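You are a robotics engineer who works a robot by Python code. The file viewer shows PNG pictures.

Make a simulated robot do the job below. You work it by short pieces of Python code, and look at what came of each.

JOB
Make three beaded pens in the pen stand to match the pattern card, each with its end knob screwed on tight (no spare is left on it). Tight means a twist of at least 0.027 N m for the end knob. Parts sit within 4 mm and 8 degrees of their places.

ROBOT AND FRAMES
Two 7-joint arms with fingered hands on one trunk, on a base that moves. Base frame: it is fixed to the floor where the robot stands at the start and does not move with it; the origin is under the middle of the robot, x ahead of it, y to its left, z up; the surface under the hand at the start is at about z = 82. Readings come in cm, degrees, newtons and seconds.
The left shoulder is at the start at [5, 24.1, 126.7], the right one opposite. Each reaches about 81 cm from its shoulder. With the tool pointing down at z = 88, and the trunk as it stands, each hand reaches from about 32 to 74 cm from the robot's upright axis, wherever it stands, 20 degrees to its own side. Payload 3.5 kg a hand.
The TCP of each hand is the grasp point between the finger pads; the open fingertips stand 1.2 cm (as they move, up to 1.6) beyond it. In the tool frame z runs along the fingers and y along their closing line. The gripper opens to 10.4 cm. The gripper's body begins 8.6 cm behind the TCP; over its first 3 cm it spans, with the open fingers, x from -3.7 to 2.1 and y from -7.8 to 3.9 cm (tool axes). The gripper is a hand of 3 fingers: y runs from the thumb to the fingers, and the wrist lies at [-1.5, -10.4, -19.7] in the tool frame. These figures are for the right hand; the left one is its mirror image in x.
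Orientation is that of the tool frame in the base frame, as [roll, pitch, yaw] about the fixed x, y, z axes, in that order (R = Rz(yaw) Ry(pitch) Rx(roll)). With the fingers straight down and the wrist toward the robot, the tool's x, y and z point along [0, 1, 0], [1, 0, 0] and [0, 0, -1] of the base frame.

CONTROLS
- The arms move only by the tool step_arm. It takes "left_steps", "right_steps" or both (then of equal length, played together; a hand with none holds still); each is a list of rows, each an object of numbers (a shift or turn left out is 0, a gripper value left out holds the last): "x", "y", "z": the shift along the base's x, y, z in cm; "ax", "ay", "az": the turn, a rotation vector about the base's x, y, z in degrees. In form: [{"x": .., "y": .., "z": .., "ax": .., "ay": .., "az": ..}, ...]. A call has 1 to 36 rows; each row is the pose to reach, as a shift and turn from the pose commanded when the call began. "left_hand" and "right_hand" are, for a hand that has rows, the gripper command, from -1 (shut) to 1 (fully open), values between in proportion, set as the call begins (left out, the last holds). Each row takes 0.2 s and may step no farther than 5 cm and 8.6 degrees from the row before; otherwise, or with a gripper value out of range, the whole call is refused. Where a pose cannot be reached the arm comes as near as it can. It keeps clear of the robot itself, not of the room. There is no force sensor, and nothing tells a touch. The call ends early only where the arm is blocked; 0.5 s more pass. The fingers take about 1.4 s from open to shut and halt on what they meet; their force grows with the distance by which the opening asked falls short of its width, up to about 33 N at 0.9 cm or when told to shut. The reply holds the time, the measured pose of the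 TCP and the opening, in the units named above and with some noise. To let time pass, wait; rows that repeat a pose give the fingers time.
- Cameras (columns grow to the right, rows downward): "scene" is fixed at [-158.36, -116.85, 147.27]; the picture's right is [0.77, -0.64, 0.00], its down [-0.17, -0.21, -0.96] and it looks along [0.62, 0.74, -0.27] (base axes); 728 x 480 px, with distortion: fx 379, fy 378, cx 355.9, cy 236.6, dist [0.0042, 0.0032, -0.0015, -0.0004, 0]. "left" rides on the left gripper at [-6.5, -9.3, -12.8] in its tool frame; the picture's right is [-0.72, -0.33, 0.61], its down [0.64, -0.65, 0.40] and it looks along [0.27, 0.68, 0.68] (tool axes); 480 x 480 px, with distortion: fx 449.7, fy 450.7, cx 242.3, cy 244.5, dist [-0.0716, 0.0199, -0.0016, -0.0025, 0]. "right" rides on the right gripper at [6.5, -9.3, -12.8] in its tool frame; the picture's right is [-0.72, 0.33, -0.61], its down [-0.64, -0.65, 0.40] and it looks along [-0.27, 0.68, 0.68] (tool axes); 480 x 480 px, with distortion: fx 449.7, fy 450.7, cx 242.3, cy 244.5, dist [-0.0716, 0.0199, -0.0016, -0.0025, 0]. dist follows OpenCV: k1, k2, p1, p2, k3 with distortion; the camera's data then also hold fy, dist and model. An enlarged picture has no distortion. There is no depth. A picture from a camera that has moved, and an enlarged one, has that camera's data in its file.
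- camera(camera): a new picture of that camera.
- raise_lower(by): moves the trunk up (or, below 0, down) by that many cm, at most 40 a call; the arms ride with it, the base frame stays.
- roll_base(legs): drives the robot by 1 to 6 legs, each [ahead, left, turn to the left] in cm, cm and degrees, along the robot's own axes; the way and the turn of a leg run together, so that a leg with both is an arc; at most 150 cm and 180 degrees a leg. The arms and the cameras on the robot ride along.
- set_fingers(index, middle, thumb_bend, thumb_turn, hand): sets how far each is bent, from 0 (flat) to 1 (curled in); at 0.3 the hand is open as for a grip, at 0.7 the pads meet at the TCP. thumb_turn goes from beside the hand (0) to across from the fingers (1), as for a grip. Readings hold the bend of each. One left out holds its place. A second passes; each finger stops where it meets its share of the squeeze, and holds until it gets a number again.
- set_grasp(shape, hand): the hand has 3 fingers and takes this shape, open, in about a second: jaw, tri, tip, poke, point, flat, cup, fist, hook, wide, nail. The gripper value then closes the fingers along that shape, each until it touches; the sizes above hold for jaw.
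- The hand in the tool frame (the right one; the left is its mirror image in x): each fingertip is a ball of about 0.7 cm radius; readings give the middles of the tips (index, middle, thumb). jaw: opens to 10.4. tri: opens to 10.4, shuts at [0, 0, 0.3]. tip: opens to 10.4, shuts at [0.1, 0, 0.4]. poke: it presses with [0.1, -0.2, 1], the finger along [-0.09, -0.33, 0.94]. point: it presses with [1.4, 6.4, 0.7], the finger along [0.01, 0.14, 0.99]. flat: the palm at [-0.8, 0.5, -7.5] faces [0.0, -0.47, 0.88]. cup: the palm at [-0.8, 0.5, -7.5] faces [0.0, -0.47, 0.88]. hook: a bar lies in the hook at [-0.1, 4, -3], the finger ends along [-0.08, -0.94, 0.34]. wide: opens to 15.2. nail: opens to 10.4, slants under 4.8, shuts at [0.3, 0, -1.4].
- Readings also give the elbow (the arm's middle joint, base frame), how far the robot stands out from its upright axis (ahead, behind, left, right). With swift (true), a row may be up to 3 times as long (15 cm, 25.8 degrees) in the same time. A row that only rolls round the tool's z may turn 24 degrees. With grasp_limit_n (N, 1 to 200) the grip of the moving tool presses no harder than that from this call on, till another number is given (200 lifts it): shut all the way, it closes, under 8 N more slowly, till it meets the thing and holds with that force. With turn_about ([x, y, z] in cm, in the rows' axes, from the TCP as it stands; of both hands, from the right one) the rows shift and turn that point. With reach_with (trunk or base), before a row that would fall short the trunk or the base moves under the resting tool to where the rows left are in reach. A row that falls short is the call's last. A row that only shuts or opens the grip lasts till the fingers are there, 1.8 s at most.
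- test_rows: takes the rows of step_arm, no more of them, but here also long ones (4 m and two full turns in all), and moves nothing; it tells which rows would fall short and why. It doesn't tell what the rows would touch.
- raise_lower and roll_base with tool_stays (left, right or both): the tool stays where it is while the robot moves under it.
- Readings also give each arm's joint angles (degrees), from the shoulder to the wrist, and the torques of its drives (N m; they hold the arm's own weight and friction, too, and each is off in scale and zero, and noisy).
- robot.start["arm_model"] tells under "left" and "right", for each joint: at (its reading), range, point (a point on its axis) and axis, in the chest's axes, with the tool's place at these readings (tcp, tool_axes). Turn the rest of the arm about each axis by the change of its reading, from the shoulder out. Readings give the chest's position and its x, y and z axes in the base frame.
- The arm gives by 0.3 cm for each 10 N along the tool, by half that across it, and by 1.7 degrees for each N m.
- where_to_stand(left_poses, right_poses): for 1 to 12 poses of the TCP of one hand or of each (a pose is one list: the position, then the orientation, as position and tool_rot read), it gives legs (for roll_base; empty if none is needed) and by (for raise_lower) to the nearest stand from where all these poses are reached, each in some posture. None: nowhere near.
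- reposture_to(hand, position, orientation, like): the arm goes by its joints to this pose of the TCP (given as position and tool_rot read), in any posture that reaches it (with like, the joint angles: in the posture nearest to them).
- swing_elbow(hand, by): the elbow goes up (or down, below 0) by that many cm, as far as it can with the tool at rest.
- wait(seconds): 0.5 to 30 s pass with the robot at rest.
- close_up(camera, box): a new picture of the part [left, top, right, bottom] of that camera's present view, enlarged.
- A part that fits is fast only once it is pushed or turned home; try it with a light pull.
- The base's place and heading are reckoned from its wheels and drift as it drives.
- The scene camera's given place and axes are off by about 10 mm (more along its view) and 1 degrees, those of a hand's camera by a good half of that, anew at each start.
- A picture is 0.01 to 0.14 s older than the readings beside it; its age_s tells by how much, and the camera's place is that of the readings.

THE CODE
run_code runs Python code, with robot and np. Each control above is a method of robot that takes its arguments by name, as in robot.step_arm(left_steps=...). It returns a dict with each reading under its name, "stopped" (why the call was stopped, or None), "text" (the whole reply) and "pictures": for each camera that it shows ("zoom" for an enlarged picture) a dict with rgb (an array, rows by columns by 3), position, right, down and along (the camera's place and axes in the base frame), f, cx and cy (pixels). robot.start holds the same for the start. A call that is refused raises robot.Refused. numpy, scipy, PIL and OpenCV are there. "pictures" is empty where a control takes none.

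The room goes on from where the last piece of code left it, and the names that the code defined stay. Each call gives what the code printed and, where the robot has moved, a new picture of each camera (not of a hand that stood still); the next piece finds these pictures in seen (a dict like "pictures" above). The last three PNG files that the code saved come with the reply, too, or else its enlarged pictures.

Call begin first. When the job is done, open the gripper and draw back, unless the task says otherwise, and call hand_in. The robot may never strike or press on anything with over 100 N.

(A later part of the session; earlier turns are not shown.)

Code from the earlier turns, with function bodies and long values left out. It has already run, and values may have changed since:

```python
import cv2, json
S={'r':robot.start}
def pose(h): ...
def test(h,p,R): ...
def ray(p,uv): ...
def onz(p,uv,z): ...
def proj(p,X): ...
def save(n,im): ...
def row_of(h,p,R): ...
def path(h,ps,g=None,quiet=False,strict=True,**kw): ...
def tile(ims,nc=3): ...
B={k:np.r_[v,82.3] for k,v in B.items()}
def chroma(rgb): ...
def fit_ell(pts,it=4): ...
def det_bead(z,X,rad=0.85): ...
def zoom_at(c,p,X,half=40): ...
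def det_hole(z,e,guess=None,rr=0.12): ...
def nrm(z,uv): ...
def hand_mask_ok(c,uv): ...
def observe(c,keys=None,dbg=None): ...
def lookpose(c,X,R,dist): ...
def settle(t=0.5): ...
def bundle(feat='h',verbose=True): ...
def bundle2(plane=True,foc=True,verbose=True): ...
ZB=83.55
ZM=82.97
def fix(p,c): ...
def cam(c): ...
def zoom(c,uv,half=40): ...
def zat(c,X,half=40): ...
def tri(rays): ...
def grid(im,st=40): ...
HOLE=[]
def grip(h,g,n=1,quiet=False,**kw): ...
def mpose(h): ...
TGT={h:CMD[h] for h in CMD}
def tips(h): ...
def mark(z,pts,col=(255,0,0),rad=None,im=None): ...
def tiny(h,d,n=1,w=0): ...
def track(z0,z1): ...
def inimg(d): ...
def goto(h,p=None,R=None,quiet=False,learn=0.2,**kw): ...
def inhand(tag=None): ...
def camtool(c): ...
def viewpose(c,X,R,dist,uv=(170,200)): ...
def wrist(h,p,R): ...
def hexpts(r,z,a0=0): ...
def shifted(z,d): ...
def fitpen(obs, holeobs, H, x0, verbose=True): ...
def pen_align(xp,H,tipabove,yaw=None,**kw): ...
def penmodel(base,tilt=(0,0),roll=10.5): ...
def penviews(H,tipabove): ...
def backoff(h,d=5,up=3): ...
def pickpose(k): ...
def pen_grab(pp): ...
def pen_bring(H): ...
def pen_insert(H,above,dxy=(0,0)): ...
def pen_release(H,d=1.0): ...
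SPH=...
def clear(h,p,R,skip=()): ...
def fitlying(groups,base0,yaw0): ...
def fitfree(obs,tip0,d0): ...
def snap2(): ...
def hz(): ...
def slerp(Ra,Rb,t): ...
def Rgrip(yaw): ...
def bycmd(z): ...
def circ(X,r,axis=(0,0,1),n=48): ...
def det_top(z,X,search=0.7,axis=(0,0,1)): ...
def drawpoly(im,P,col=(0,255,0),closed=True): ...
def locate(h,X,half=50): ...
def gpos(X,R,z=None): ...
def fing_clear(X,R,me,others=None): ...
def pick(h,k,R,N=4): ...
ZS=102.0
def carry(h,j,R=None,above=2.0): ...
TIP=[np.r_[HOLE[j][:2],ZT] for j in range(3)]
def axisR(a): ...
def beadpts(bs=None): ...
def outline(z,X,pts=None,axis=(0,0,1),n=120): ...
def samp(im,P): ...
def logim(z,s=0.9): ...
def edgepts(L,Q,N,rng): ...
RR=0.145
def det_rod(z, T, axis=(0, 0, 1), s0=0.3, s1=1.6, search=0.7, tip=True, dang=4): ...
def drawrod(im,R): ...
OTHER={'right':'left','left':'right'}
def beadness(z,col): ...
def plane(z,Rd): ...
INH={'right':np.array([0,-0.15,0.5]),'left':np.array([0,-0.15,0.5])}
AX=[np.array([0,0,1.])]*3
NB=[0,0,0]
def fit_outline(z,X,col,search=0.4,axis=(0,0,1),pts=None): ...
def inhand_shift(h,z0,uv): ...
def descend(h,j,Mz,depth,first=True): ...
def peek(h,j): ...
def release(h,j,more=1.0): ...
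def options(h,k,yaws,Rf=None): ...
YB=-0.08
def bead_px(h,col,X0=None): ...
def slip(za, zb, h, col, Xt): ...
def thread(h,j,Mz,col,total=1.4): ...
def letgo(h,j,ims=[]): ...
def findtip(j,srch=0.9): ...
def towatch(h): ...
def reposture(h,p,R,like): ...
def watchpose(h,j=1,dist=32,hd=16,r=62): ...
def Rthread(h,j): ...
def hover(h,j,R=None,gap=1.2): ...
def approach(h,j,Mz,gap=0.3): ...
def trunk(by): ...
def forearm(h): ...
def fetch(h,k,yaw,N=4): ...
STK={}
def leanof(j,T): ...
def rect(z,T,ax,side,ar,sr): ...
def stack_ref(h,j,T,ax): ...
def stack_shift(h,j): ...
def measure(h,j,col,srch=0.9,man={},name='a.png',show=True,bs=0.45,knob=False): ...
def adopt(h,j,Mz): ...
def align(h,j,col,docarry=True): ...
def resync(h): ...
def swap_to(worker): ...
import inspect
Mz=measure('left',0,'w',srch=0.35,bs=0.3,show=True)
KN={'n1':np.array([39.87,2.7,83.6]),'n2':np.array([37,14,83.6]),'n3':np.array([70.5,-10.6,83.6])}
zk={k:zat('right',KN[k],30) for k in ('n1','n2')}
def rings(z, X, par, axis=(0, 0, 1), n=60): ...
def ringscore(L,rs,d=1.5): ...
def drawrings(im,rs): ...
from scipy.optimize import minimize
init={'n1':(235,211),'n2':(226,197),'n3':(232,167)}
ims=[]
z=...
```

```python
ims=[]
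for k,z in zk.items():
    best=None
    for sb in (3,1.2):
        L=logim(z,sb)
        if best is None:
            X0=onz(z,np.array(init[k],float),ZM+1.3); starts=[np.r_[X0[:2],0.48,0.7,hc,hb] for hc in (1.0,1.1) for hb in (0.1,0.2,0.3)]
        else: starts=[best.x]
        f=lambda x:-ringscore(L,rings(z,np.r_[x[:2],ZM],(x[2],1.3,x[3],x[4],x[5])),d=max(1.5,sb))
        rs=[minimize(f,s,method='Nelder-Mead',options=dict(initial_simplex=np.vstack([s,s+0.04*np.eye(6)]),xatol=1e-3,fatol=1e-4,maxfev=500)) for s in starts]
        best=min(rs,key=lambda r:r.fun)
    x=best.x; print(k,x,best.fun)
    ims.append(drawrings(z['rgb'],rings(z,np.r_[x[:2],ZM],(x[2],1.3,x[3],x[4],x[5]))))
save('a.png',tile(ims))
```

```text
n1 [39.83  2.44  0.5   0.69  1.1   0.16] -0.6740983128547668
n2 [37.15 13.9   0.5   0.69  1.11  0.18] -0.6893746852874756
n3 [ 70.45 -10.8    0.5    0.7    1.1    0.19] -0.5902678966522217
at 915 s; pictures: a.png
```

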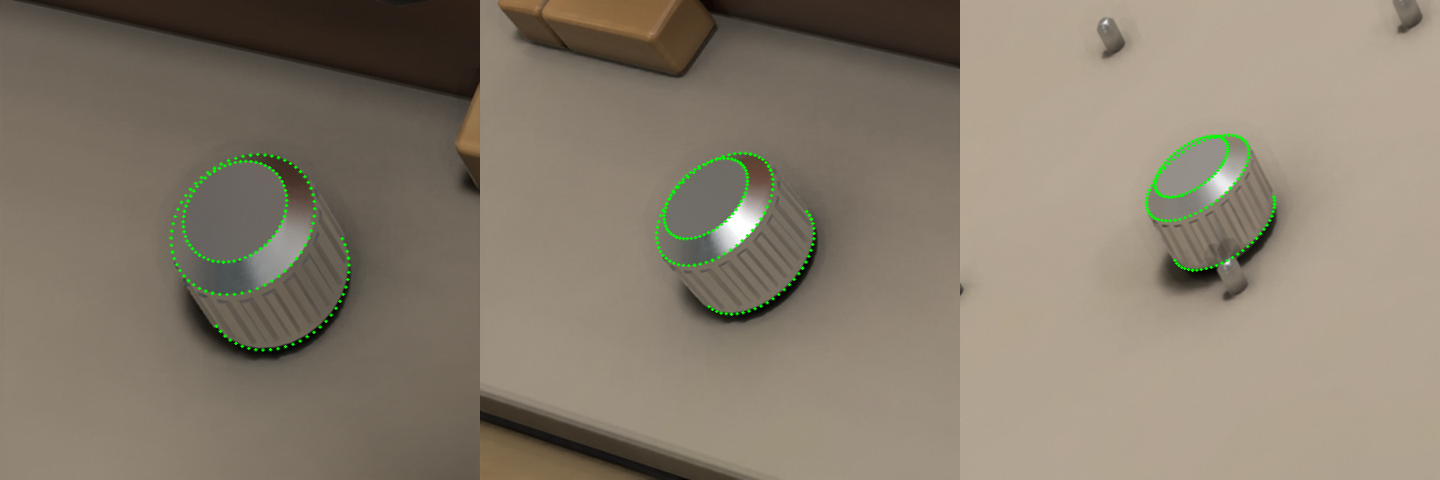

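```python
B['n1']=np.array([39.83,2.44,ZB]); B['n2']=np.array([37.15,13.9,ZB]); B['n3']=np.array([70.45,-10.8,ZB])
options('left','n2',[-100,-90,-80,-70,-60,-50])
print(SPH, YB)
am=robot.start['arm_model']
for h in ('left','right'):
    print(h,[jj['range'] for jj in am[h]['joints']] if 'joints' in am[h] else am[h])
```

```text
n2 -100 {'rod': (0.5, 3.0, 0.0), 'stand': (0.7, 8.0), 'wall': (28.5, 2.0)} (23.37, 7.43) every row is in reach
n2 -90 {'rod': (1.6, 5.0, 0.0), 'stand': (1.4, 8.0), 'wall': (30.3, 2.0)} (23.03, 7.43) every row is in reach
n2 -80 {'rod': (2.1, 5.0, 0.0), 'stand': (1.9, 10.0), 'wall': (32.3, 2.0)} (22.74, 7.55) every row is in reach
n2 -70 {'rod': (2.7, 5.0, 0.0), 'stand': (1.5, 10.0), 'wall': (34.2, 2.0)} (22.5, 7.49) every row is in reach
n2 -60 {'rod': (2.8, 6.0, 0.0), 'stand': (1.0, 10.0), 'wall': (36.2, 2.0)} (22.32, 7.42) every row is in reach
n2 -50 {'rod': (2.8, 6.0, 0.0), 'stand': (0.6, 10.0), 'wall': (36.2, 6.0)} (22.21, 7.46) every row is in reach
[((7.2, -11.07, -14.6), 2.4), ((4.5, -9.5, -15.5), 1.8), ((-1.5, -10.4, -19.7), 5.5), ((-1.5, -6.3, -14.2), 3.8), ((-1.5, -8.2, -16.8), 4.0), ((-0.7, -2.5, -11), 3.0), ((-0.3, 0.5, -8.5), 2.8), ((0.8, -3.5, -7), 1.9), ((0.3, -3.5, -3.5), 1.3), ((0.2, 3.3, -5), 1.6), ((0, 2.6, -2), 1.1), ((0, -2.6, -1.2), 1.0)] -0.08
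left {'at': [54.14, 42.57, -19.69, 127.66, 50.02, -115.03, 42.29], 'range': [[-66.0, 170.0], [-23.0, 147.0], [-147.0, 147.0], [2.0, 144.0], [-164.0, 164.0], [-115.0, 115.0], [-172.0, 172.0]], 'point': [[2.0, 17.35, 0.0], [2.0, 24.05, 0.0], [7.4, 30.17, -3.9], [22.12, 43.74, -11.2], [26.71, 39.41, -4.29], [30.84, 27.87, 10.13], [34.51, 27.87, 6.03]], 'axis': [[0.0, -1.0, 0.0], [0.5858, 0.0, 0.8104], [-0.5969, -0.6765, 0.4314], [0.3188, -0.6934, -0.6462], [-0.2183, 0.6097, -0.762], [-0.502, -0.7397, -0.4482], [-0.666, 0.0, 0.746]], 'slides': [False, False, False, False, False, False, False], 'tcp': [42.89, 26.36, -8.66], 'tool_axes': [[0.0, 1.0, 0.0], [0.9966, 0.0, 0.083], [0.083, 0.0, -0.9966]]}
right {'at': [41.69, -1.0, -36.76, 113.93, -0.9, -114.47, 36.35], 'range': [[-66.0, 170.0], [-23.0, 147.0], [-147.0, 147.0], [2.0, 144.0], [-164.0, 164.0], [-115.0, 115.0], [-172.0, 172.0]], 'point': [[2.0, -17.35, 0.0], [2.0, -24.05, 0.0], [8.02, -23.89, -6.76], [23.75, -21.81, -20.97], [28.6, -16.26, -15.2], [33.73, -6.04, -0.11], [37.39, -6.03, -4.21]], 'axis': [[0.0, -1.0, 0.0], [-0.7468, 0.0, -0.6651], [0.665, 0.0174, -0.7467], [0.4562, -0.801, 0.3876], [0.2708, 0.5399, 0.797], [0.4428, -0.805, 0.3948], [0.6658, 0.0002, -0.7462]], 'slides': [False, False, False, False, False, False, False], 'tcp': [45.77, -4.52, -18.9], 'tool_axes': [[-0.0006, 1.0, -0.0002], [0.9966, 0.0007, 0.0827], [0.0827, -0.0002, -0.9966]]}
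at 915 s; pictures: scene
```

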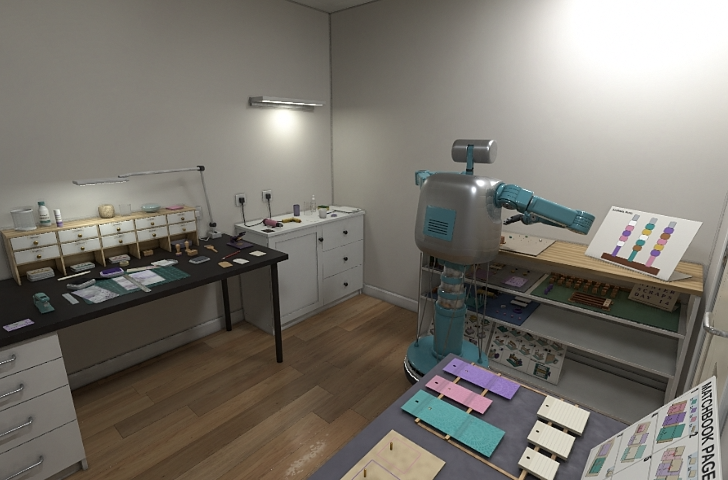

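```python
trunk(8)
R=Rgrip(-75); p=gpos(B['n2'],R)
print(test('left',np.r_[p[:2],ZS],R))
goto('left',np.r_[p[:2],ZS],R)
print(forearm('left'))
```

```text
None [2.94, -0.03, 127.28] [0.9968, 0.0042, -0.0801] [-0.18, 0.05, 0.0]
right [-0.15 -0.05 -0.16] [-0.13  0.11  0.06] [57.7, 57.9, -89.5, 117.7, 63.5, -5.0, 66.0] [20.02, -47.89, 116.34]
left [-0.03 -0.07  0.06] [-0.18  0.14 -0.12] [88.2, 54.7, -96.9, 134.5, 39.9, -71.7, 77.4] [24.1, 47.31, 124.38]
every row is in reach
left fingertips at the last pose, as now bent (base frame): [[36.8, 11.8, 101.7], [38.6, 12.2, 101.7], [36.6, 16.0, 101.6]]
left at [ 37.14  13.92 102.02] e [-0.03  0.08  0.02] [-0.14 -0.25  0.1 ] off [ 0.08  0.1  -0.06] gap 2.77 q [96.0, 61.0, -103.8, 126.5, 91.8, -40.1, -13.8]
19.5
at 920 s; pictures: scene, left
```

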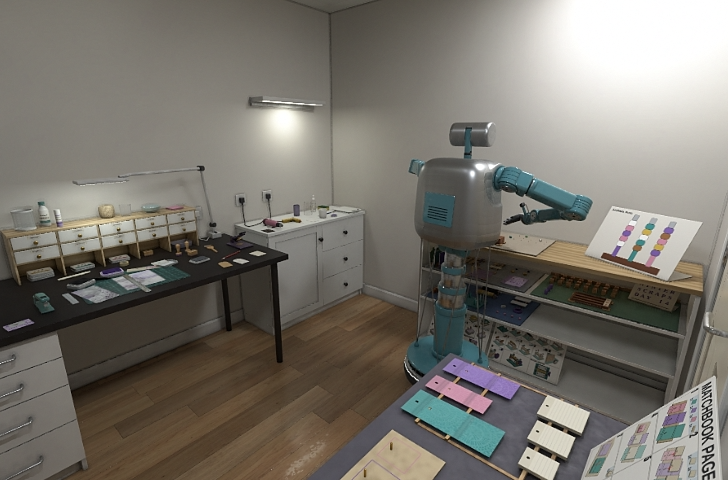

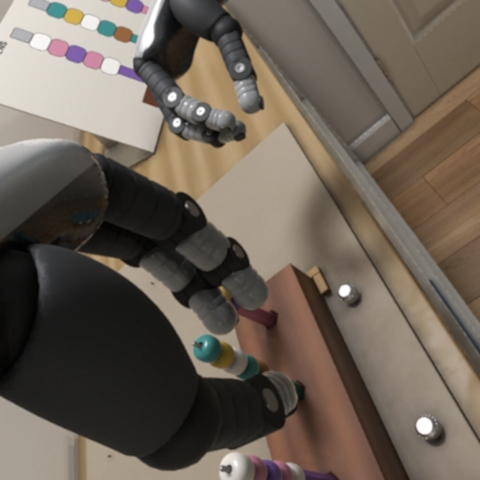

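```python
KP=(0.5,0.66,0.695,0.46,-0.46); ZK=ZM+0.62
def krings(z,X,axis=(0,0,1),n=60): return rings(z,np.array(X,float),KP,axis,n)
def escore(L,Q,N,T,d=1.3):
    P=Q[None]+T[:,None]; Tn=np.c_[-N[:,1],N[:,0]]
    gn=np.linalg.norm(samp(L,P+d*N)-samp(L,P-d*N),axis=2); gt=np.linalg.norm(samp(L,P+d*Tn)-samp(L,P-d*Tn),axis=2)
    return np.tanh(np.maximum(gn-1.0*gt,0)/0.2)
def kfit(z,X,search=0.5,axis=(0,0,1)):
    rs=krings(z,X,axis); Q=np.vstack([r[0] for r in rs]); N=np.vstack([r[1] for r in rs]); px=z['f']/np.dot(X-z['position'],z['along'])
    r=int(search*px); g=np.arange(-r,r+1,2.); T=np.array([(a,b) for a in g for b in g if a*a+b*b<=r*r])
    s=escore(logim(z,1.5),Q,N,T,2.2).mean(1); t=T[s.argmax()]
    far=np.linalg.norm(T-t,axis=1)>0.1*px; s2=s[far].max()/s.max()
    g=np.arange(-4,4.1,0.5); T=t+np.array([(a,b) for a in g for b in g]); s=escore(logim(z,0.9),Q,N,T).mean(1)
    s=cv2.GaussianBlur(s.reshape(len(g),-1),(0,0),1.0).ravel(); t=T[s.argmax()]
    return proj(z,X)[0]+t,float(s.max()),[(q+t,n_) for q,n_ in rs],float(s2)
def klocate(h,X,half=50):
    X=np.r_[X[:2],ZK]; z=zat(h,X,half); c,s,rs,s2=kfit(bycmd(z),X,0.8)
    a=onz(bycmd(z),c,ZK); b=onz(z,c,ZK); print('locate',a,b,'score',round(s,2),round(s2,2))
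    return np.r_[(0.7*a+0.3*b)[:2],ZB],s,drawrings(z['rgb'],rs)
h='left'; X=B['n2']
for dz in (12,7,2.6):
    goto(h,gpos(X,R)+[0,0,dz],step=2.5,quiet=True); print(forearm(h),clear(h,*pose(h)))
settle()
X,s,im=klocate(h,X)
zw=zat('right',X+[0,0,1.5],60)
save('a.png',tile([im,zw['rgb']]))
```

```text
14.5 {'rod': (4.8, 9.0, 1.0), 'stand': (9.6, 11.0), 'wall': (33.4, 2.0), 'mat': (18.1, 7.0)}
10.5 {'rod': (2.8, 6.0, 0.0), 'stand': (4.9, 11.0), 'wall': (33.2, 2.0), 'mat': (13.0, 7.0)}
7.9 {'rod': (2.5, 5.0, 0.0), 'stand': (2.2, 10.0), 'wall': (33.3, 2.0), 'mat': (8.7, 7.0)}
locate [37.14 14.44 83.59] [37.31 14.18 83.59] score 0.59 0.6
at 923 s; pictures: scene, left, a.png
```

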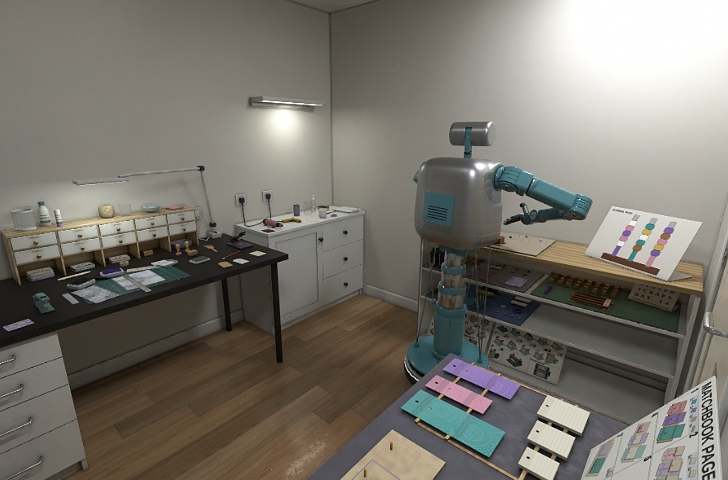

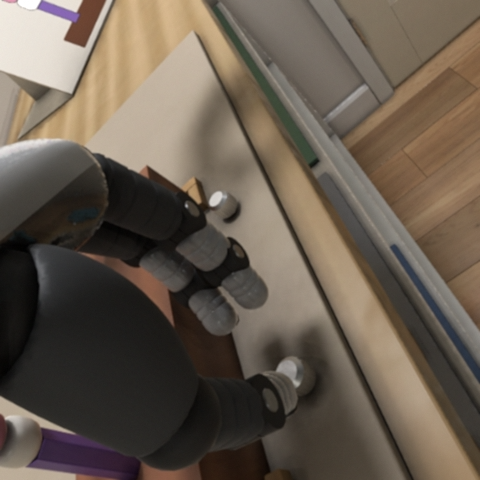

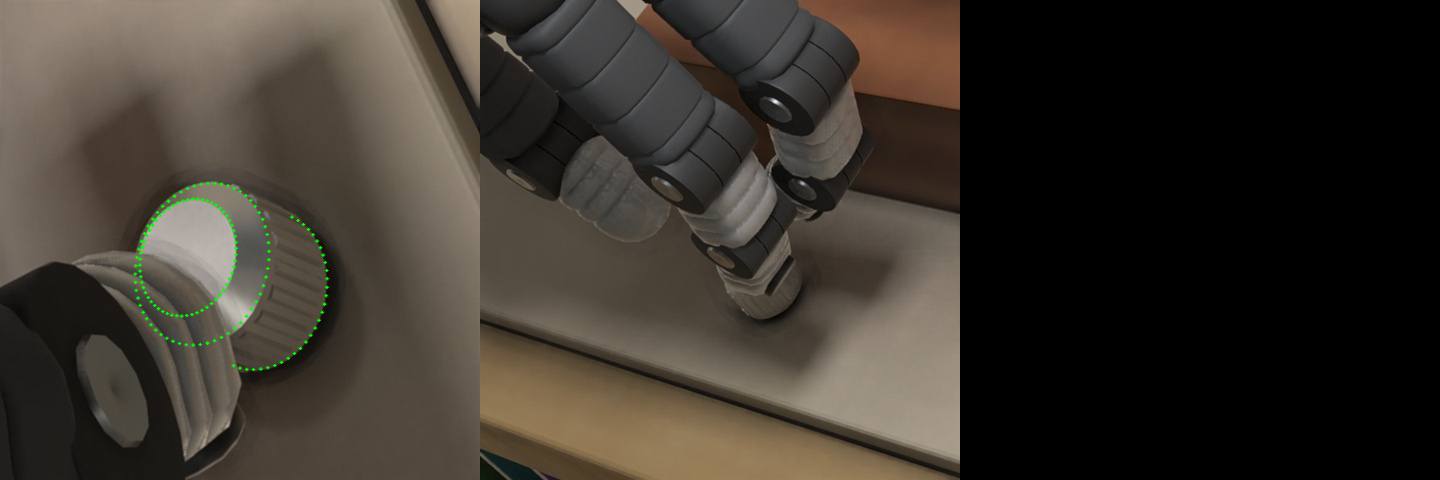

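```python
B['n2']=X; p=gpos(X,R)
goto(h,p+[0,0,1.2],step=1); goto(h,p+[0,0,0.1],step=0.3); settle()
X,s,im=klocate(h,X,60); print(R.T@(np.r_[X[:2],ZK]-TGT[h][0]), pose(h)[0]-TGT[h][0])
zw=zat('right',X+[0,0,0.5],50)
save('a.png',tile([im,zw['rgb']],2))
```

```text
left at [37.14 14.32 85.28] e [-0.07  0.02  0.02] [-0.03  0.1   0.2 ] off [ 0.03  0.09 -0.  ] gap 2.77 q [76.1, 51.8, -113.0, 109.0, 79.2, -20.7, -20.7]
left at [37.33 14.26 84.17] e [ 0.12 -0.04  0.01] [-0.03  0.1   0.2 ] off [ 0.05  0.08 -0.  ] gap 2.79 q [74.8, 50.9, -113.2, 107.0, 80.2, -19.6, -22.5]
locate [37.02 14.33 83.59] [37.14 14.23 83.59] score 0.87 0.55
[-0.15 -0.07  0.57] [ 0.1  -0.05  0.04]
at 926 s; pictures: scene, left, a.png
```

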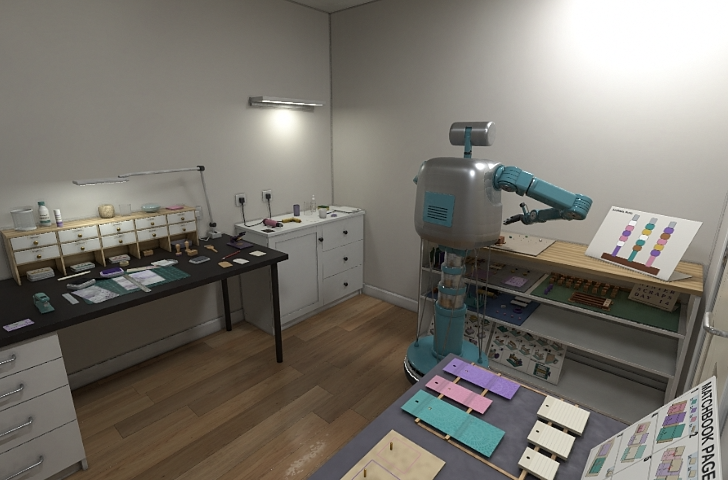

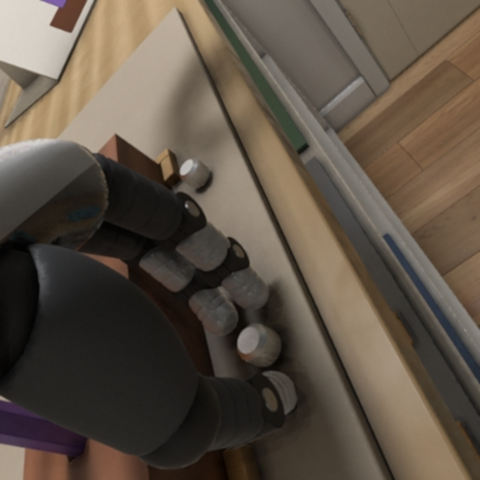

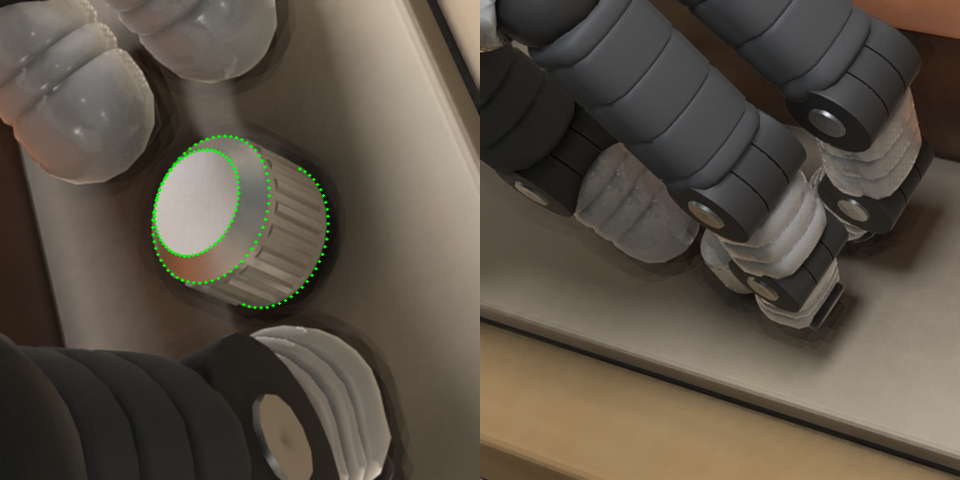

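```python
B['n2']=X; p=gpos(X,R)
goto(h,p+[0,0,0.5],step=0.3,quiet=True,learn=0); goto(h,p,step=0.15,learn=0); settle()
X2,s,im=klocate(h,X,60); print(R.T@(np.r_[X2[:2],ZK]-TGT[h][0]))
grip(h,-1,n=2,grasp_limit_n=5); settle()
uv=proj(bycmd(cam(h)),np.r_[X[:2],ZK])[0]
b=zoom(h,uv,60)['rgb']
goto(h,p+[0,0,2.4],step=0.6,quiet=True); settle()
c=zoom(h,uv,60)['rgb']; print(S['r'][h+'_fingertips'])
zw=zat('right',X+[0,0,2.5],40)
save('a.png',tile([cv2.resize(i,(360,360)) for i in (im,b,c,zw['rgb'])],4))
```

```text
left at [37.15 14.21 84.21] e [ 0.08 -0.03  0.15] [ 0.  -0.   0.2] off [ 0.05  0.08 -0.  ] gap 2.72 q [74.6, 51.0, -113.0, 107.4, 79.1, -19.7, -21.6]
locate [36.96 14.42 83.59] [37.18 14.24 83.59] score 0.89 0.52
[-0.01 -0.15  0.46]
left -1 gap 0.53 [[-0.87, 0.8, 0.41], [0.77, 0.97, 0.4], [0.02, -1.18, 0.29]] [0.7, 0.68, 0.68, 1.0]
[[-0.87, 0.8, 0.41], [0.82, 1.14, 0.35], [0.02, -1.09, 0.29]]
at 932 s; pictures: scene, left, a.png
```

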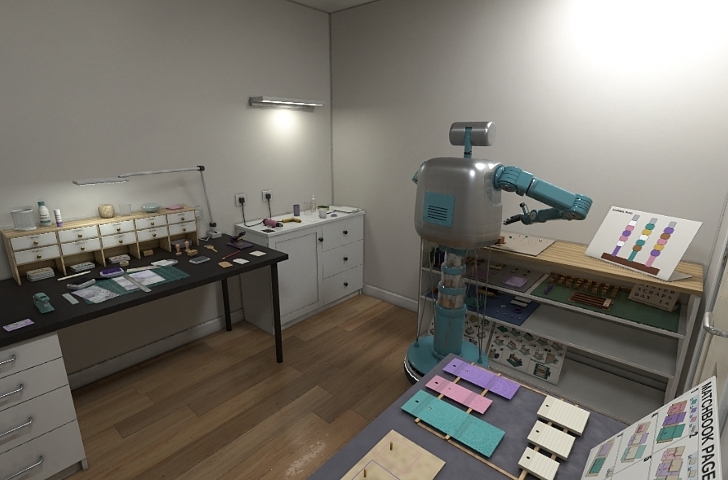

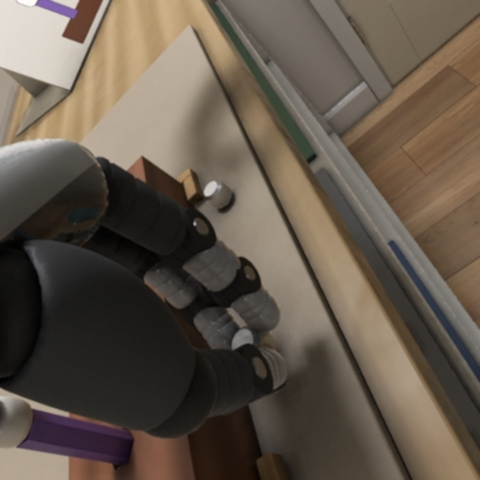

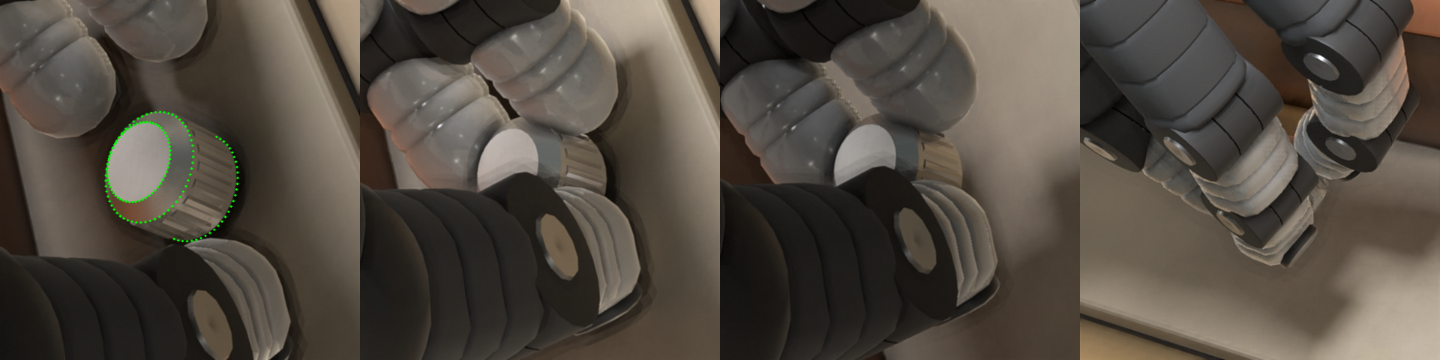

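```python
del B['n2']
goto(h,np.r_[TGT[h][0][:2],ZS],step=2,quiet=True)
INH['left']=np.array([0.05,0,0.85])
hover('left',0,gap=2.3)
p,R=TGT[h]; Xb=p+R@INH[h]; T=TIP[0]
zo=zat(h,(Xb+T)/2-[0,0,0.3],60); zw=zat('right',(Xb+T)/2+[0,0,0.2],40)
co,so,ro,so2=kfit(zo,Xb,0.6); cw,sw,rw,sw2=kfit(zw,Xb,0.7); print(so,so2,sw,sw2)
save('a.png',tile([drawrings(zo['rgb'],ro),drawrings(zw['rgb'],rw),zw['rgb']]))
```

```text
[87.2, 54.4, -97.5, 134.3, 38.2, -71.9, 77.8]
0.46659067273139954 0.5580688714981079 0.2978379726409912 0.9555274844169617
at 938 s; pictures: scene, left, a.png
```

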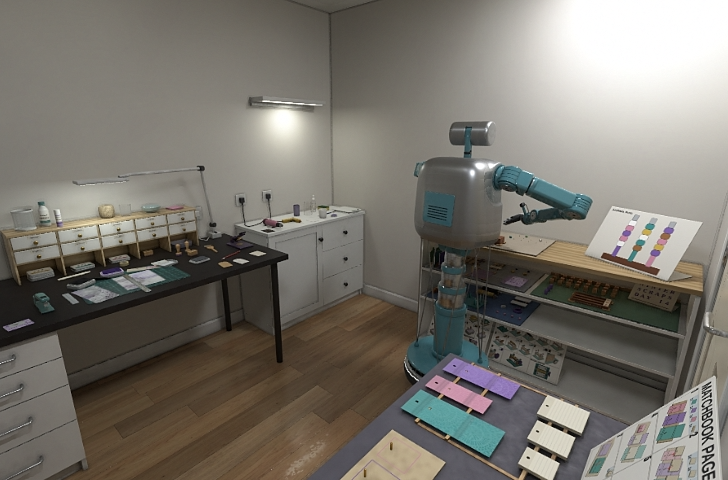

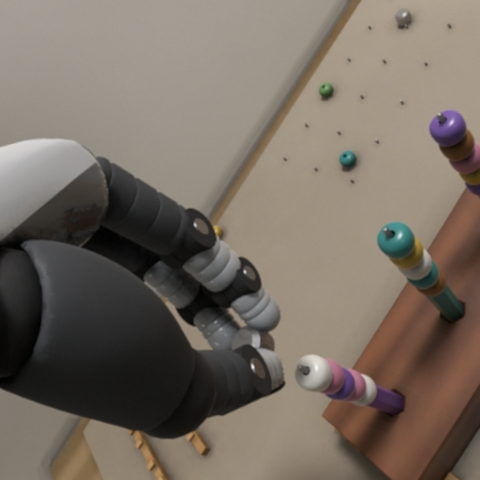

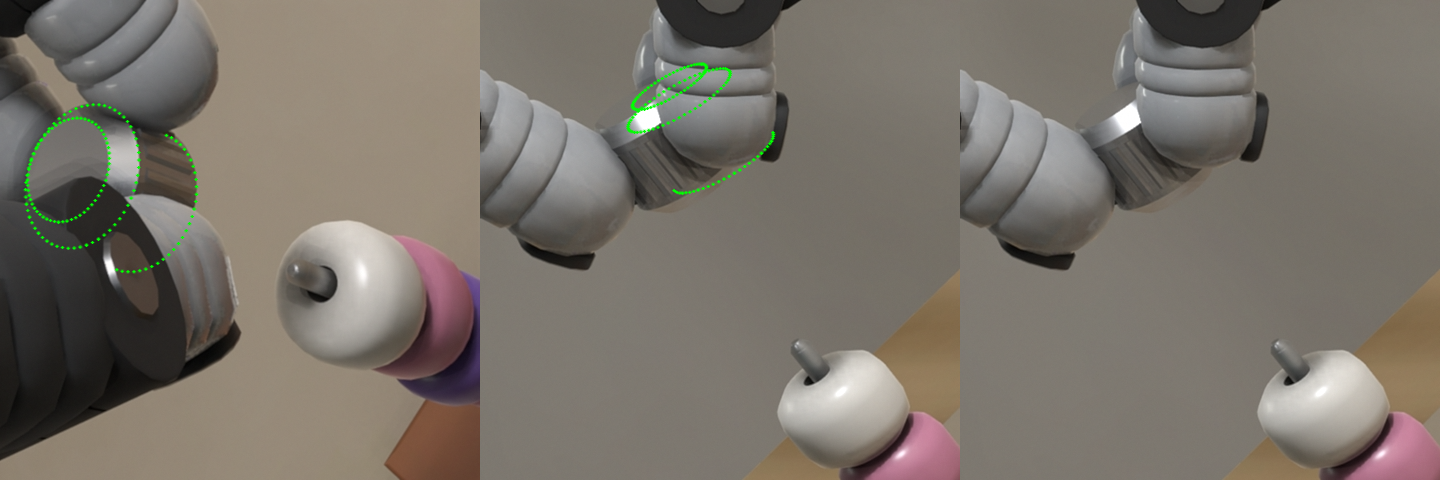

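```python
def boost(im,g=2.2):
    c=im.astype('f4'); m=np.median(c); return np.clip((c-m)*g+128,0,255).astype('u1')
z=zat('right',Xb,18)
def gridded(im,sc=2,st=40):
    c=cv2.resize(im,None,fx=sc,fy=sc,interpolation=cv2.INTER_CUBIC)
    for k in range(0,480,st):
        cv2.putText(c,str(k),(k*sc+2,12),0,0.4,(255,255,0)); cv2.putText(c,str(k),(0,k*sc+4),0,0.4,(255,255,0))
        for m in range(0,480,st): cv2.circle(c,(k*sc,m*sc),1,(255,255,0),-1)
    return c
save('a.png',gridded(boost(z['rgb'])))
print(proj(z,Xb),z['f']/np.dot(Xb-z['position'],z['along']))
```

```text
[[237.7 245.4]] 176.6816192623168
at 938 s; pictures: a.png
```

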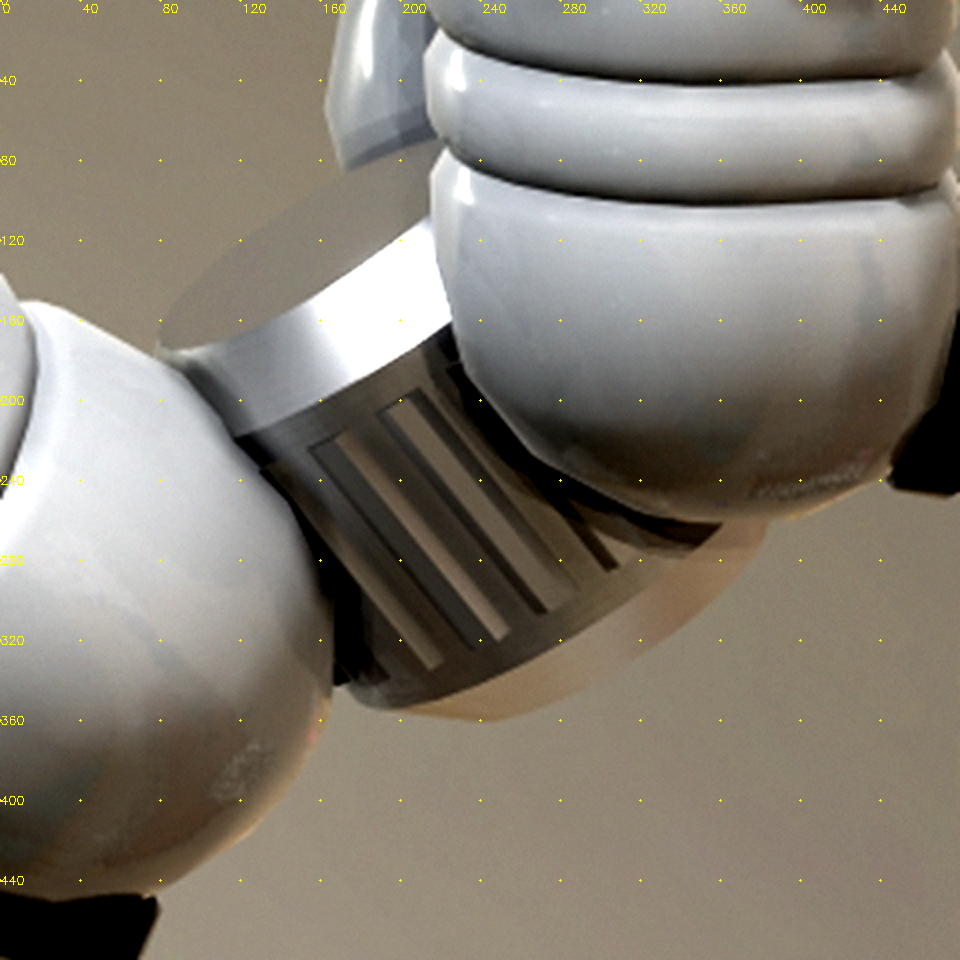

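```python
KH=0.65; ZK=ZM+KH
def krings(z,X,axis=(0,0,1),n=72):
    a=np.array(axis,float); a/=np.linalg.norm(a); X=np.array(X,float); out=[]
    v=z['position']-X; v/=np.linalg.norm(v); va=v@a
    for i,(rr,hh) in enumerate(((0.5,0.65),(0.695,0.45),(0.695,-0.45),(0.5,-0.65))):
        C=X+hh*a; P=circ(C,rr,a,n=n); Q=proj(z,P); T=np.roll(Q,-1,0)-np.roll(Q,1,0); N=np.c_[T[:,1],-T[:,0]]; N/=np.linalg.norm(N,axis=1)[:,None]
        vr=(P-C)@v/rr
        m=[np.ones(n,bool),(vr+va>0)|(vr>0),vr>0,(vr-va>0)][i]
        if m.sum()>2: out.append((Q[m],N[m]))
    return out
def escore(L,Q,N,T,d=1.3,th=0.12):
    P=Q[None]+T[:,None]; Tn=np.c_[-N[:,1],N[:,0]]
    G=samp(L,P+d*N)-samp(L,P-d*N); G=(G+np.roll(G,1,1)+np.roll(G,-1,1))/3
    H=samp(L,P+d*Tn)-samp(L,P-d*Tn)
    return np.tanh(np.maximum(np.linalg.norm(G,axis=2)-1.0*np.linalg.norm(H,axis=2),0)/th)
def ktilt(zs,X,cs,a0=(0,0)):
    # tilt from both views, each with its own small shift
    Ls=[logim(z,0.9) for z in zs]; g=np.arange(-4,4.1,1.); T=np.array([(a,b) for a in g for b in g]); best=(-1,)
    for ax_ in np.arange(-8,8.1,2):
        for ay in np.arange(-8,8.1,2):
            a=np.r_[np.radians([ax_+a0[0],ay+a0[1]]),1]; s=0
            for z,L,c in zip(zs,Ls,cs):
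                rs=krings(z,X,a); Q=np.vstack([r[0] for r in rs])+c-proj(z,X)[0]; N=np.vstack([r[1] for r in rs]); s+=escore(L,Q,N,T).mean(1).max()
            if s>best[0]: best=(s,a/np.linalg.norm(a))
    return best[1]
cw,sw,rw,sw2=kfit(zw,Xb,0.3); co,so,ro,so2=kfit(zo,Xb,0.6); print(so,so2,sw,sw2)
a=ktilt([zo,zw],Xb,[co,cw]); print(np.degrees(a[:2]))
cw,sw,rw,sw2=kfit(zw,Xb,0.3,a); co,so,ro,so2=kfit(zo,Xb,0.6,a); print(so,so2,sw,sw2)
c3,s3,r3,_=kfit(z,Xb,0.3,a); print(s3,_)
save('a.png',tile([drawrings(zo['rgb'],ro),drawrings(zw['rgb'],rw),drawrings(boost(z['rgb']),r3)]))
```

```text
0.520490288734436 0.6347535252571106 0.4547327160835266 0.8600510954856873
[-2.  2.]
0.5601930022239685 0.6563570499420166 0.49309873580932617 0.8337166905403137
0.4570797085762024 0.582011878490448
at 938 s; pictures: a.png
```

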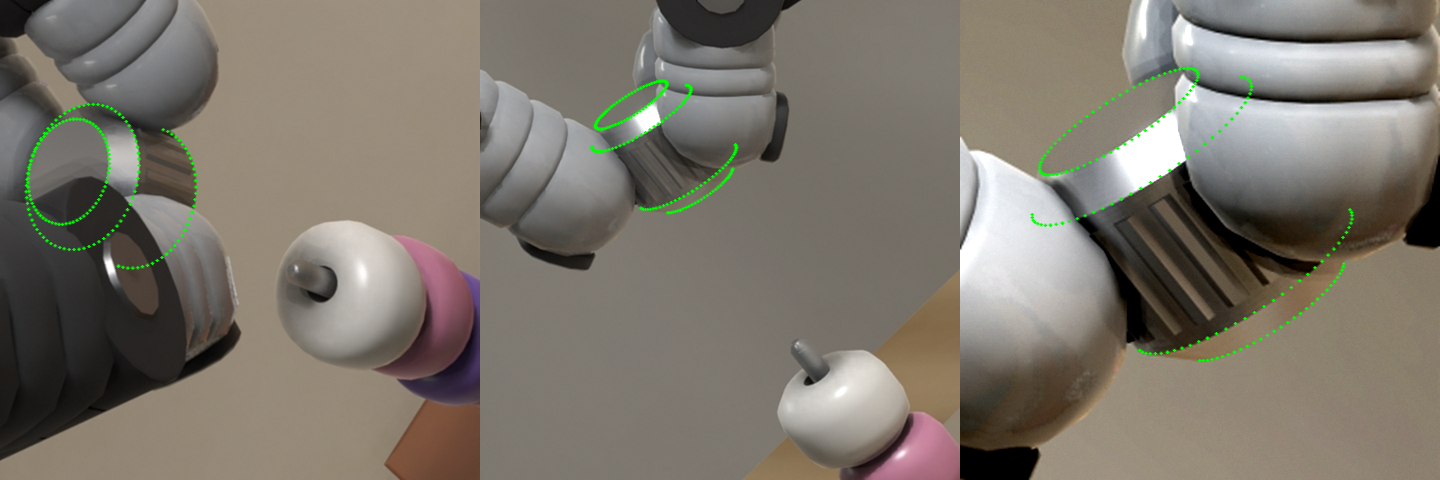

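```python
def tipfit(z,T,ax,search=0.5,ln=0.42):
    pts=np.vstack([circ([0,0,0],0.06,n=24),circ([0,0,-0.13],RR,n=24),circ([0,0,-ln],RR,n=24)])
    Q,N=outline(z,T,pts,axis=ax,n=70); t0,t1=proj(z,[T,T-ln*np.array(ax)]); u=(t0-t1)/np.linalg.norm(t0-t1)
    m=(N@u>-0.25); k=np.argmin(m); idx=np.roll(np.arange(len(Q)),-k); idx=idx[m[idx]]; Q=Q[idx]; N=N[idx]
    px=z['f']/np.dot(T-z['position'],z['along']); r=int(search*px); g=np.arange(-r,r+1,1.); Tt=np.array([(a,b) for a in g for b in g if a*a+b*b<=r*r])
    w=0.6+np.clip(N@u,0,1); w/=w.sum(); L=logim(z,0.8)
    s=escore(L,Q,N,Tt,1.5,0.25)@w; t=Tt[s.argmax()]; s2=s[np.linalg.norm(Tt-t,axis=1)>0.08*px].max()/s.max()
    g=np.arange(-2,2.1,0.25); Tt=t+np.array([(a,b) for a in g for b in g]); s=escore(L,Q,N,Tt,1.3,0.25)@w
    s=cv2.GaussianBlur(s.reshape(len(g),-1),(0,0),2.0).ravel(); t=Tt[s.argmax()]
    return t0+t,float(s.max()),[(Q+t,N)],float(s2)
KA={}
def kmeasure(h,j,ts=0.5,ks=0.3,man={},tilt=False,name='a.png'):
    w=OTHER[h]; p,R=TGT[h]; Xb=p+R@INH[h]; T=TIP[j].copy(); gap=Xb[2]-KH-T[2]
    zo=zat(h,(Xb+T)/2-[0,0,0.3],50); zw=zat(w,(Xb+T)/2,32 if gap>1.5 else 22)
    tw,stw,dtw,stw2=tipfit(zw,onz(zw,man['tw'],T[2]) if 'tw' in man else T,AX[j],0.08 if 'tw' in man else ts); o,d=ray(zw,tw); ms=1; dto=[]; sto=sto2=0
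    if gap>1.5:
        to,sto,dto,sto2=tipfit(zo,onz(zo,man['to'],T[2]) if 'to' in man else T,AX[j],0.08 if 'to' in man else ts); oo,do=ray(zo,to); no=np.cross(do,AX[j]); no/=np.linalg.norm(no)
        T=o+d*np.dot(oo-o,no)/np.dot(d,no); ax=leanof(j,T); stack_ref(h,j,T,ax)
    else:
        sh_,ms=stack_shift(h,j); zo=shifted(zo,sh_); K=STK[h,j]; ax=K['ax']
        T=o+d*np.dot(K['T']-o,K['side'])/np.dot(d,K['side']); print('stack',sh_*10,round(ms,2),'tip moved',(T-K['T'])*10)
    a=R@KA.get(h,R.T@[0,0,1])
    def both(a):
        cw,sw,rw,sw2=kfit(zw,onz(zw,man['cw'],Xb[2]) if 'cw' in man else Xb,0.08 if 'cw' in man else ks,a); co,so,ro,so2=kfit(zo,Xb,0.6,a); return cw,sw,rw,sw2,co,so,ro,so2
    cw,sw,rw,sw2,co,so,ro,so2=both(a)
    if tilt: a=ktilt([zo,zw],Xb,[co,cw]); KA[h]=R.T@a; cw,sw,rw,sw2,co,so,ro,so2=both(a)
    oo,do=ray(zo,co); no=np.cross(do,ax); no/=np.linalg.norm(no); o,d=ray(zw,cw); X=o+d*np.dot(oo-o,no)/np.dot(d,no)
    dd=X-KH*a-T; g=dd@ax; lat=dd-g*ax
    Mz=dict(T=T,ax=ax,X=X,a=a,lat=lat,gap=g,zo=zo,zw=zw,co=co,cw=cw,tw=tw,inh=R.T@(X-p),ok=min(sw,so)>0.35 and stw>0.4 and ms>0.7 and abs(T[2]-97.8)<0.4)
    print(f"tip {T} lean {np.degrees(ax[:2])} | in hand {Mz['inh']} tilt {np.degrees(a[:2])} | lat mm {lat[:2]*10} gap {g:.2f} | tip {stw:.2f}/{stw2:.2f} {sto:.2f}/{sto2:.2f} knob {sw:.2f}/{sw2:.2f} {so:.2f}/{so2:.2f}")
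    a_=drawrings(zo['rgb'],ro+dto); b_=drawrings(boost(zw['rgb'],1.5),rw+dtw)
    if not dto: drawpoly(a_,proj(zo,[T,T-3*ax]),(255,0,0),False)
    Mz['im']=np.hstack([a_,b_]); save(name,Mz['im']); return Mz
Mz=kmeasure('left',0,tilt=True)
```

```text
tip [42.57 16.69 97.73] lean [-2.11 -0.1 ] | in hand [0.16 0.11 0.72] tilt [-2.  2.] | lat mm [2.16 0.01] gap 2.38 | tip 0.43/0.78 0.47/0.86 knob 0.49/0.73 0.43/0.65
at 938 s; pictures: a.png
```

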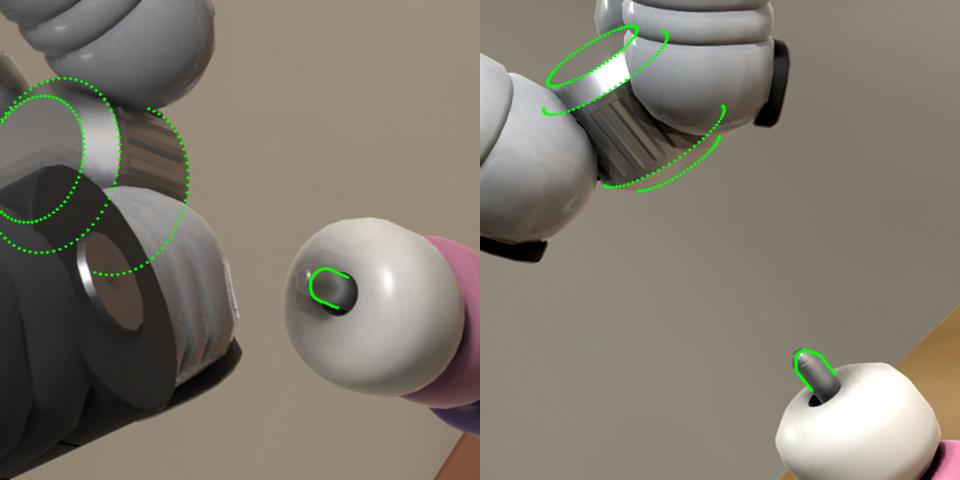

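```python
print(Mz['zw']['position'], np.degrees(np.arctan2(TGT[h][1][1,1],TGT[h][1][0,1])))
for sg in (-1,1):
    rows=[{'z':-2.5,'az':sg*8.0*(i+1)} for i in range(20)]
    print(robot.test_rows(left_steps=rows)['text'][:700]); print()
```

```text
[ 30.84 -16.09 110.37] -11.35294392795241
every row is in reach
left fingertips at the last pose, as now bent (base frame): [[41.6, 17.3, 98.7], [41.6, 15.5, 98.8], [43.6, 16.6, 98.7]]

left hand would fall short: row 14, 15, 16, 17, 18, 19, 20 (row 14: joint 6, 7 at its end (1 is at the shoulder); short by 0.1 cm and 7.0 degrees; another posture of the arm reaches the last pose; with reach_with the robot looks for a place from which the rows are in reach)
left fingertips at the last pose, as now bent (base frame): [[42.3, 17.8, 98.7], [41.1, 16.4, 98.8], [43.4, 15.9, 98.7]]
at 938 s; pictures: scene
```

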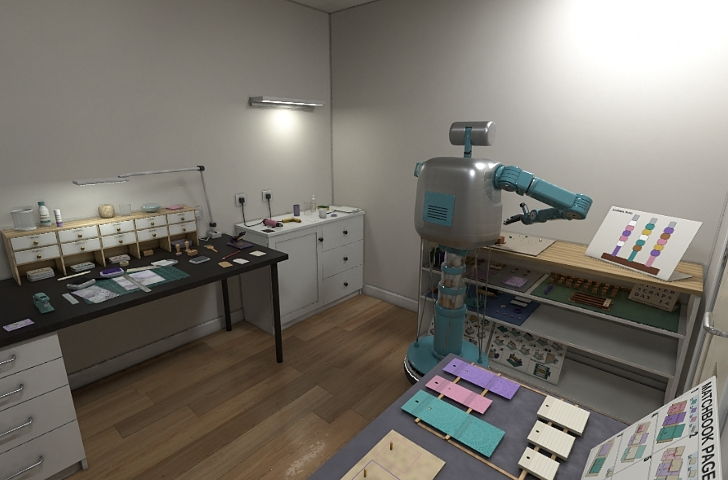

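```python
approach('left',0,Mz); Mz=kmeasure('left',0,ts=0.25,ks=0.3)
```

```text
stack [ 0. -0.  0.] 0.98 tip moved [-0.12 -0.05  0.42]
tip [42.56 16.69 97.77] lean [-2.11 -0.1 ] | in hand [0.2  0.17 0.59] tilt [-2.  2.] | lat mm [0.83 0.41] gap 0.39 | tip 0.45/0.56 0.00/0.00 knob 0.48/0.67 0.54/0.60
at 941 s; pictures: scene, left, a.png
```

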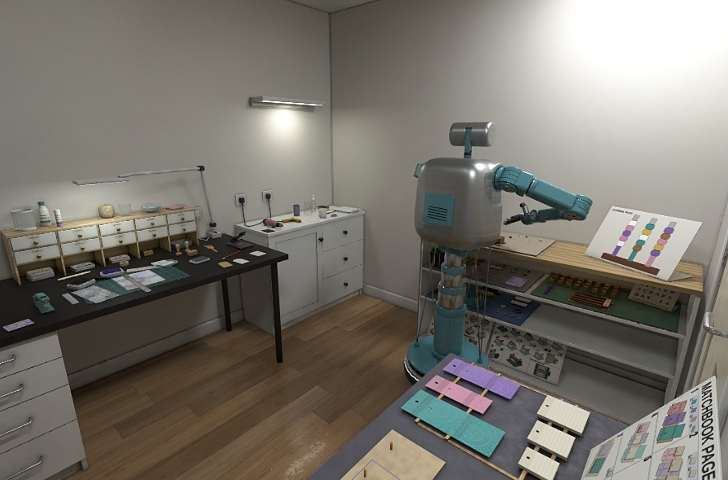

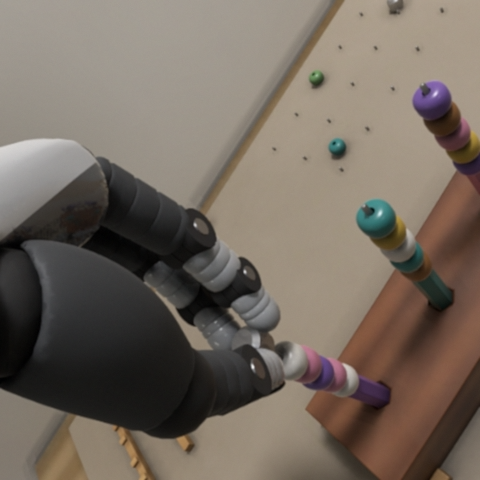

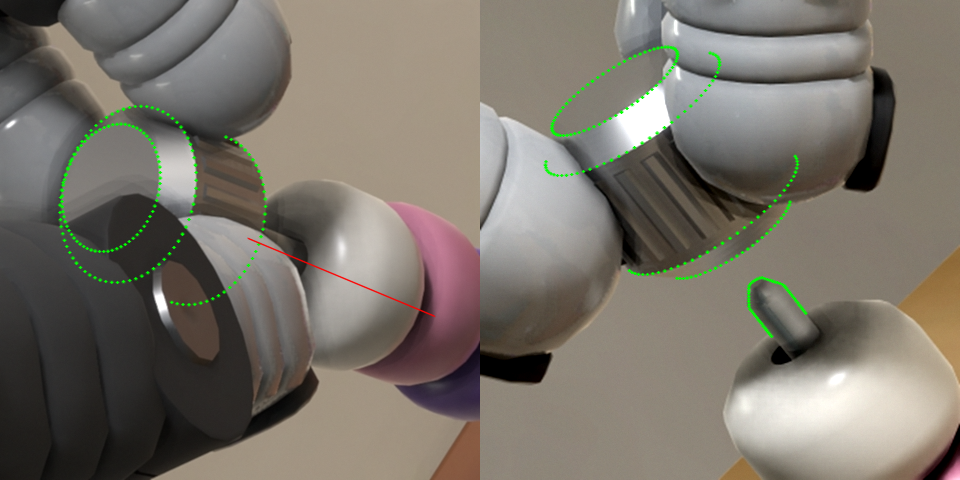

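```python
adopt(h,0,Mz); p=TGT[h][0]
goto(h,p-Mz['lat']-(Mz['gap']-0.1)*AX[0],step=0.08,quiet=True,learn=0); settle()
Mz=kmeasure('left',0,ts=0.15,ks=0.3)
```

```text
stack [ 0.07 -0.14  0.  ] 0.97 tip moved [-0.06 -0.04 -0.8 ]
tip [42.56 16.69 97.65] lean [-2.11 -0.1 ] | in hand [0.2  0.2  0.71] tilt [-2.  2.] | lat mm [ 0.28 -0.11] gap 0.10 | tip 0.30/0.63 0.00/0.00 knob 0.48/0.74 0.55/0.60
at 943 s; pictures: scene, left, a.png
```

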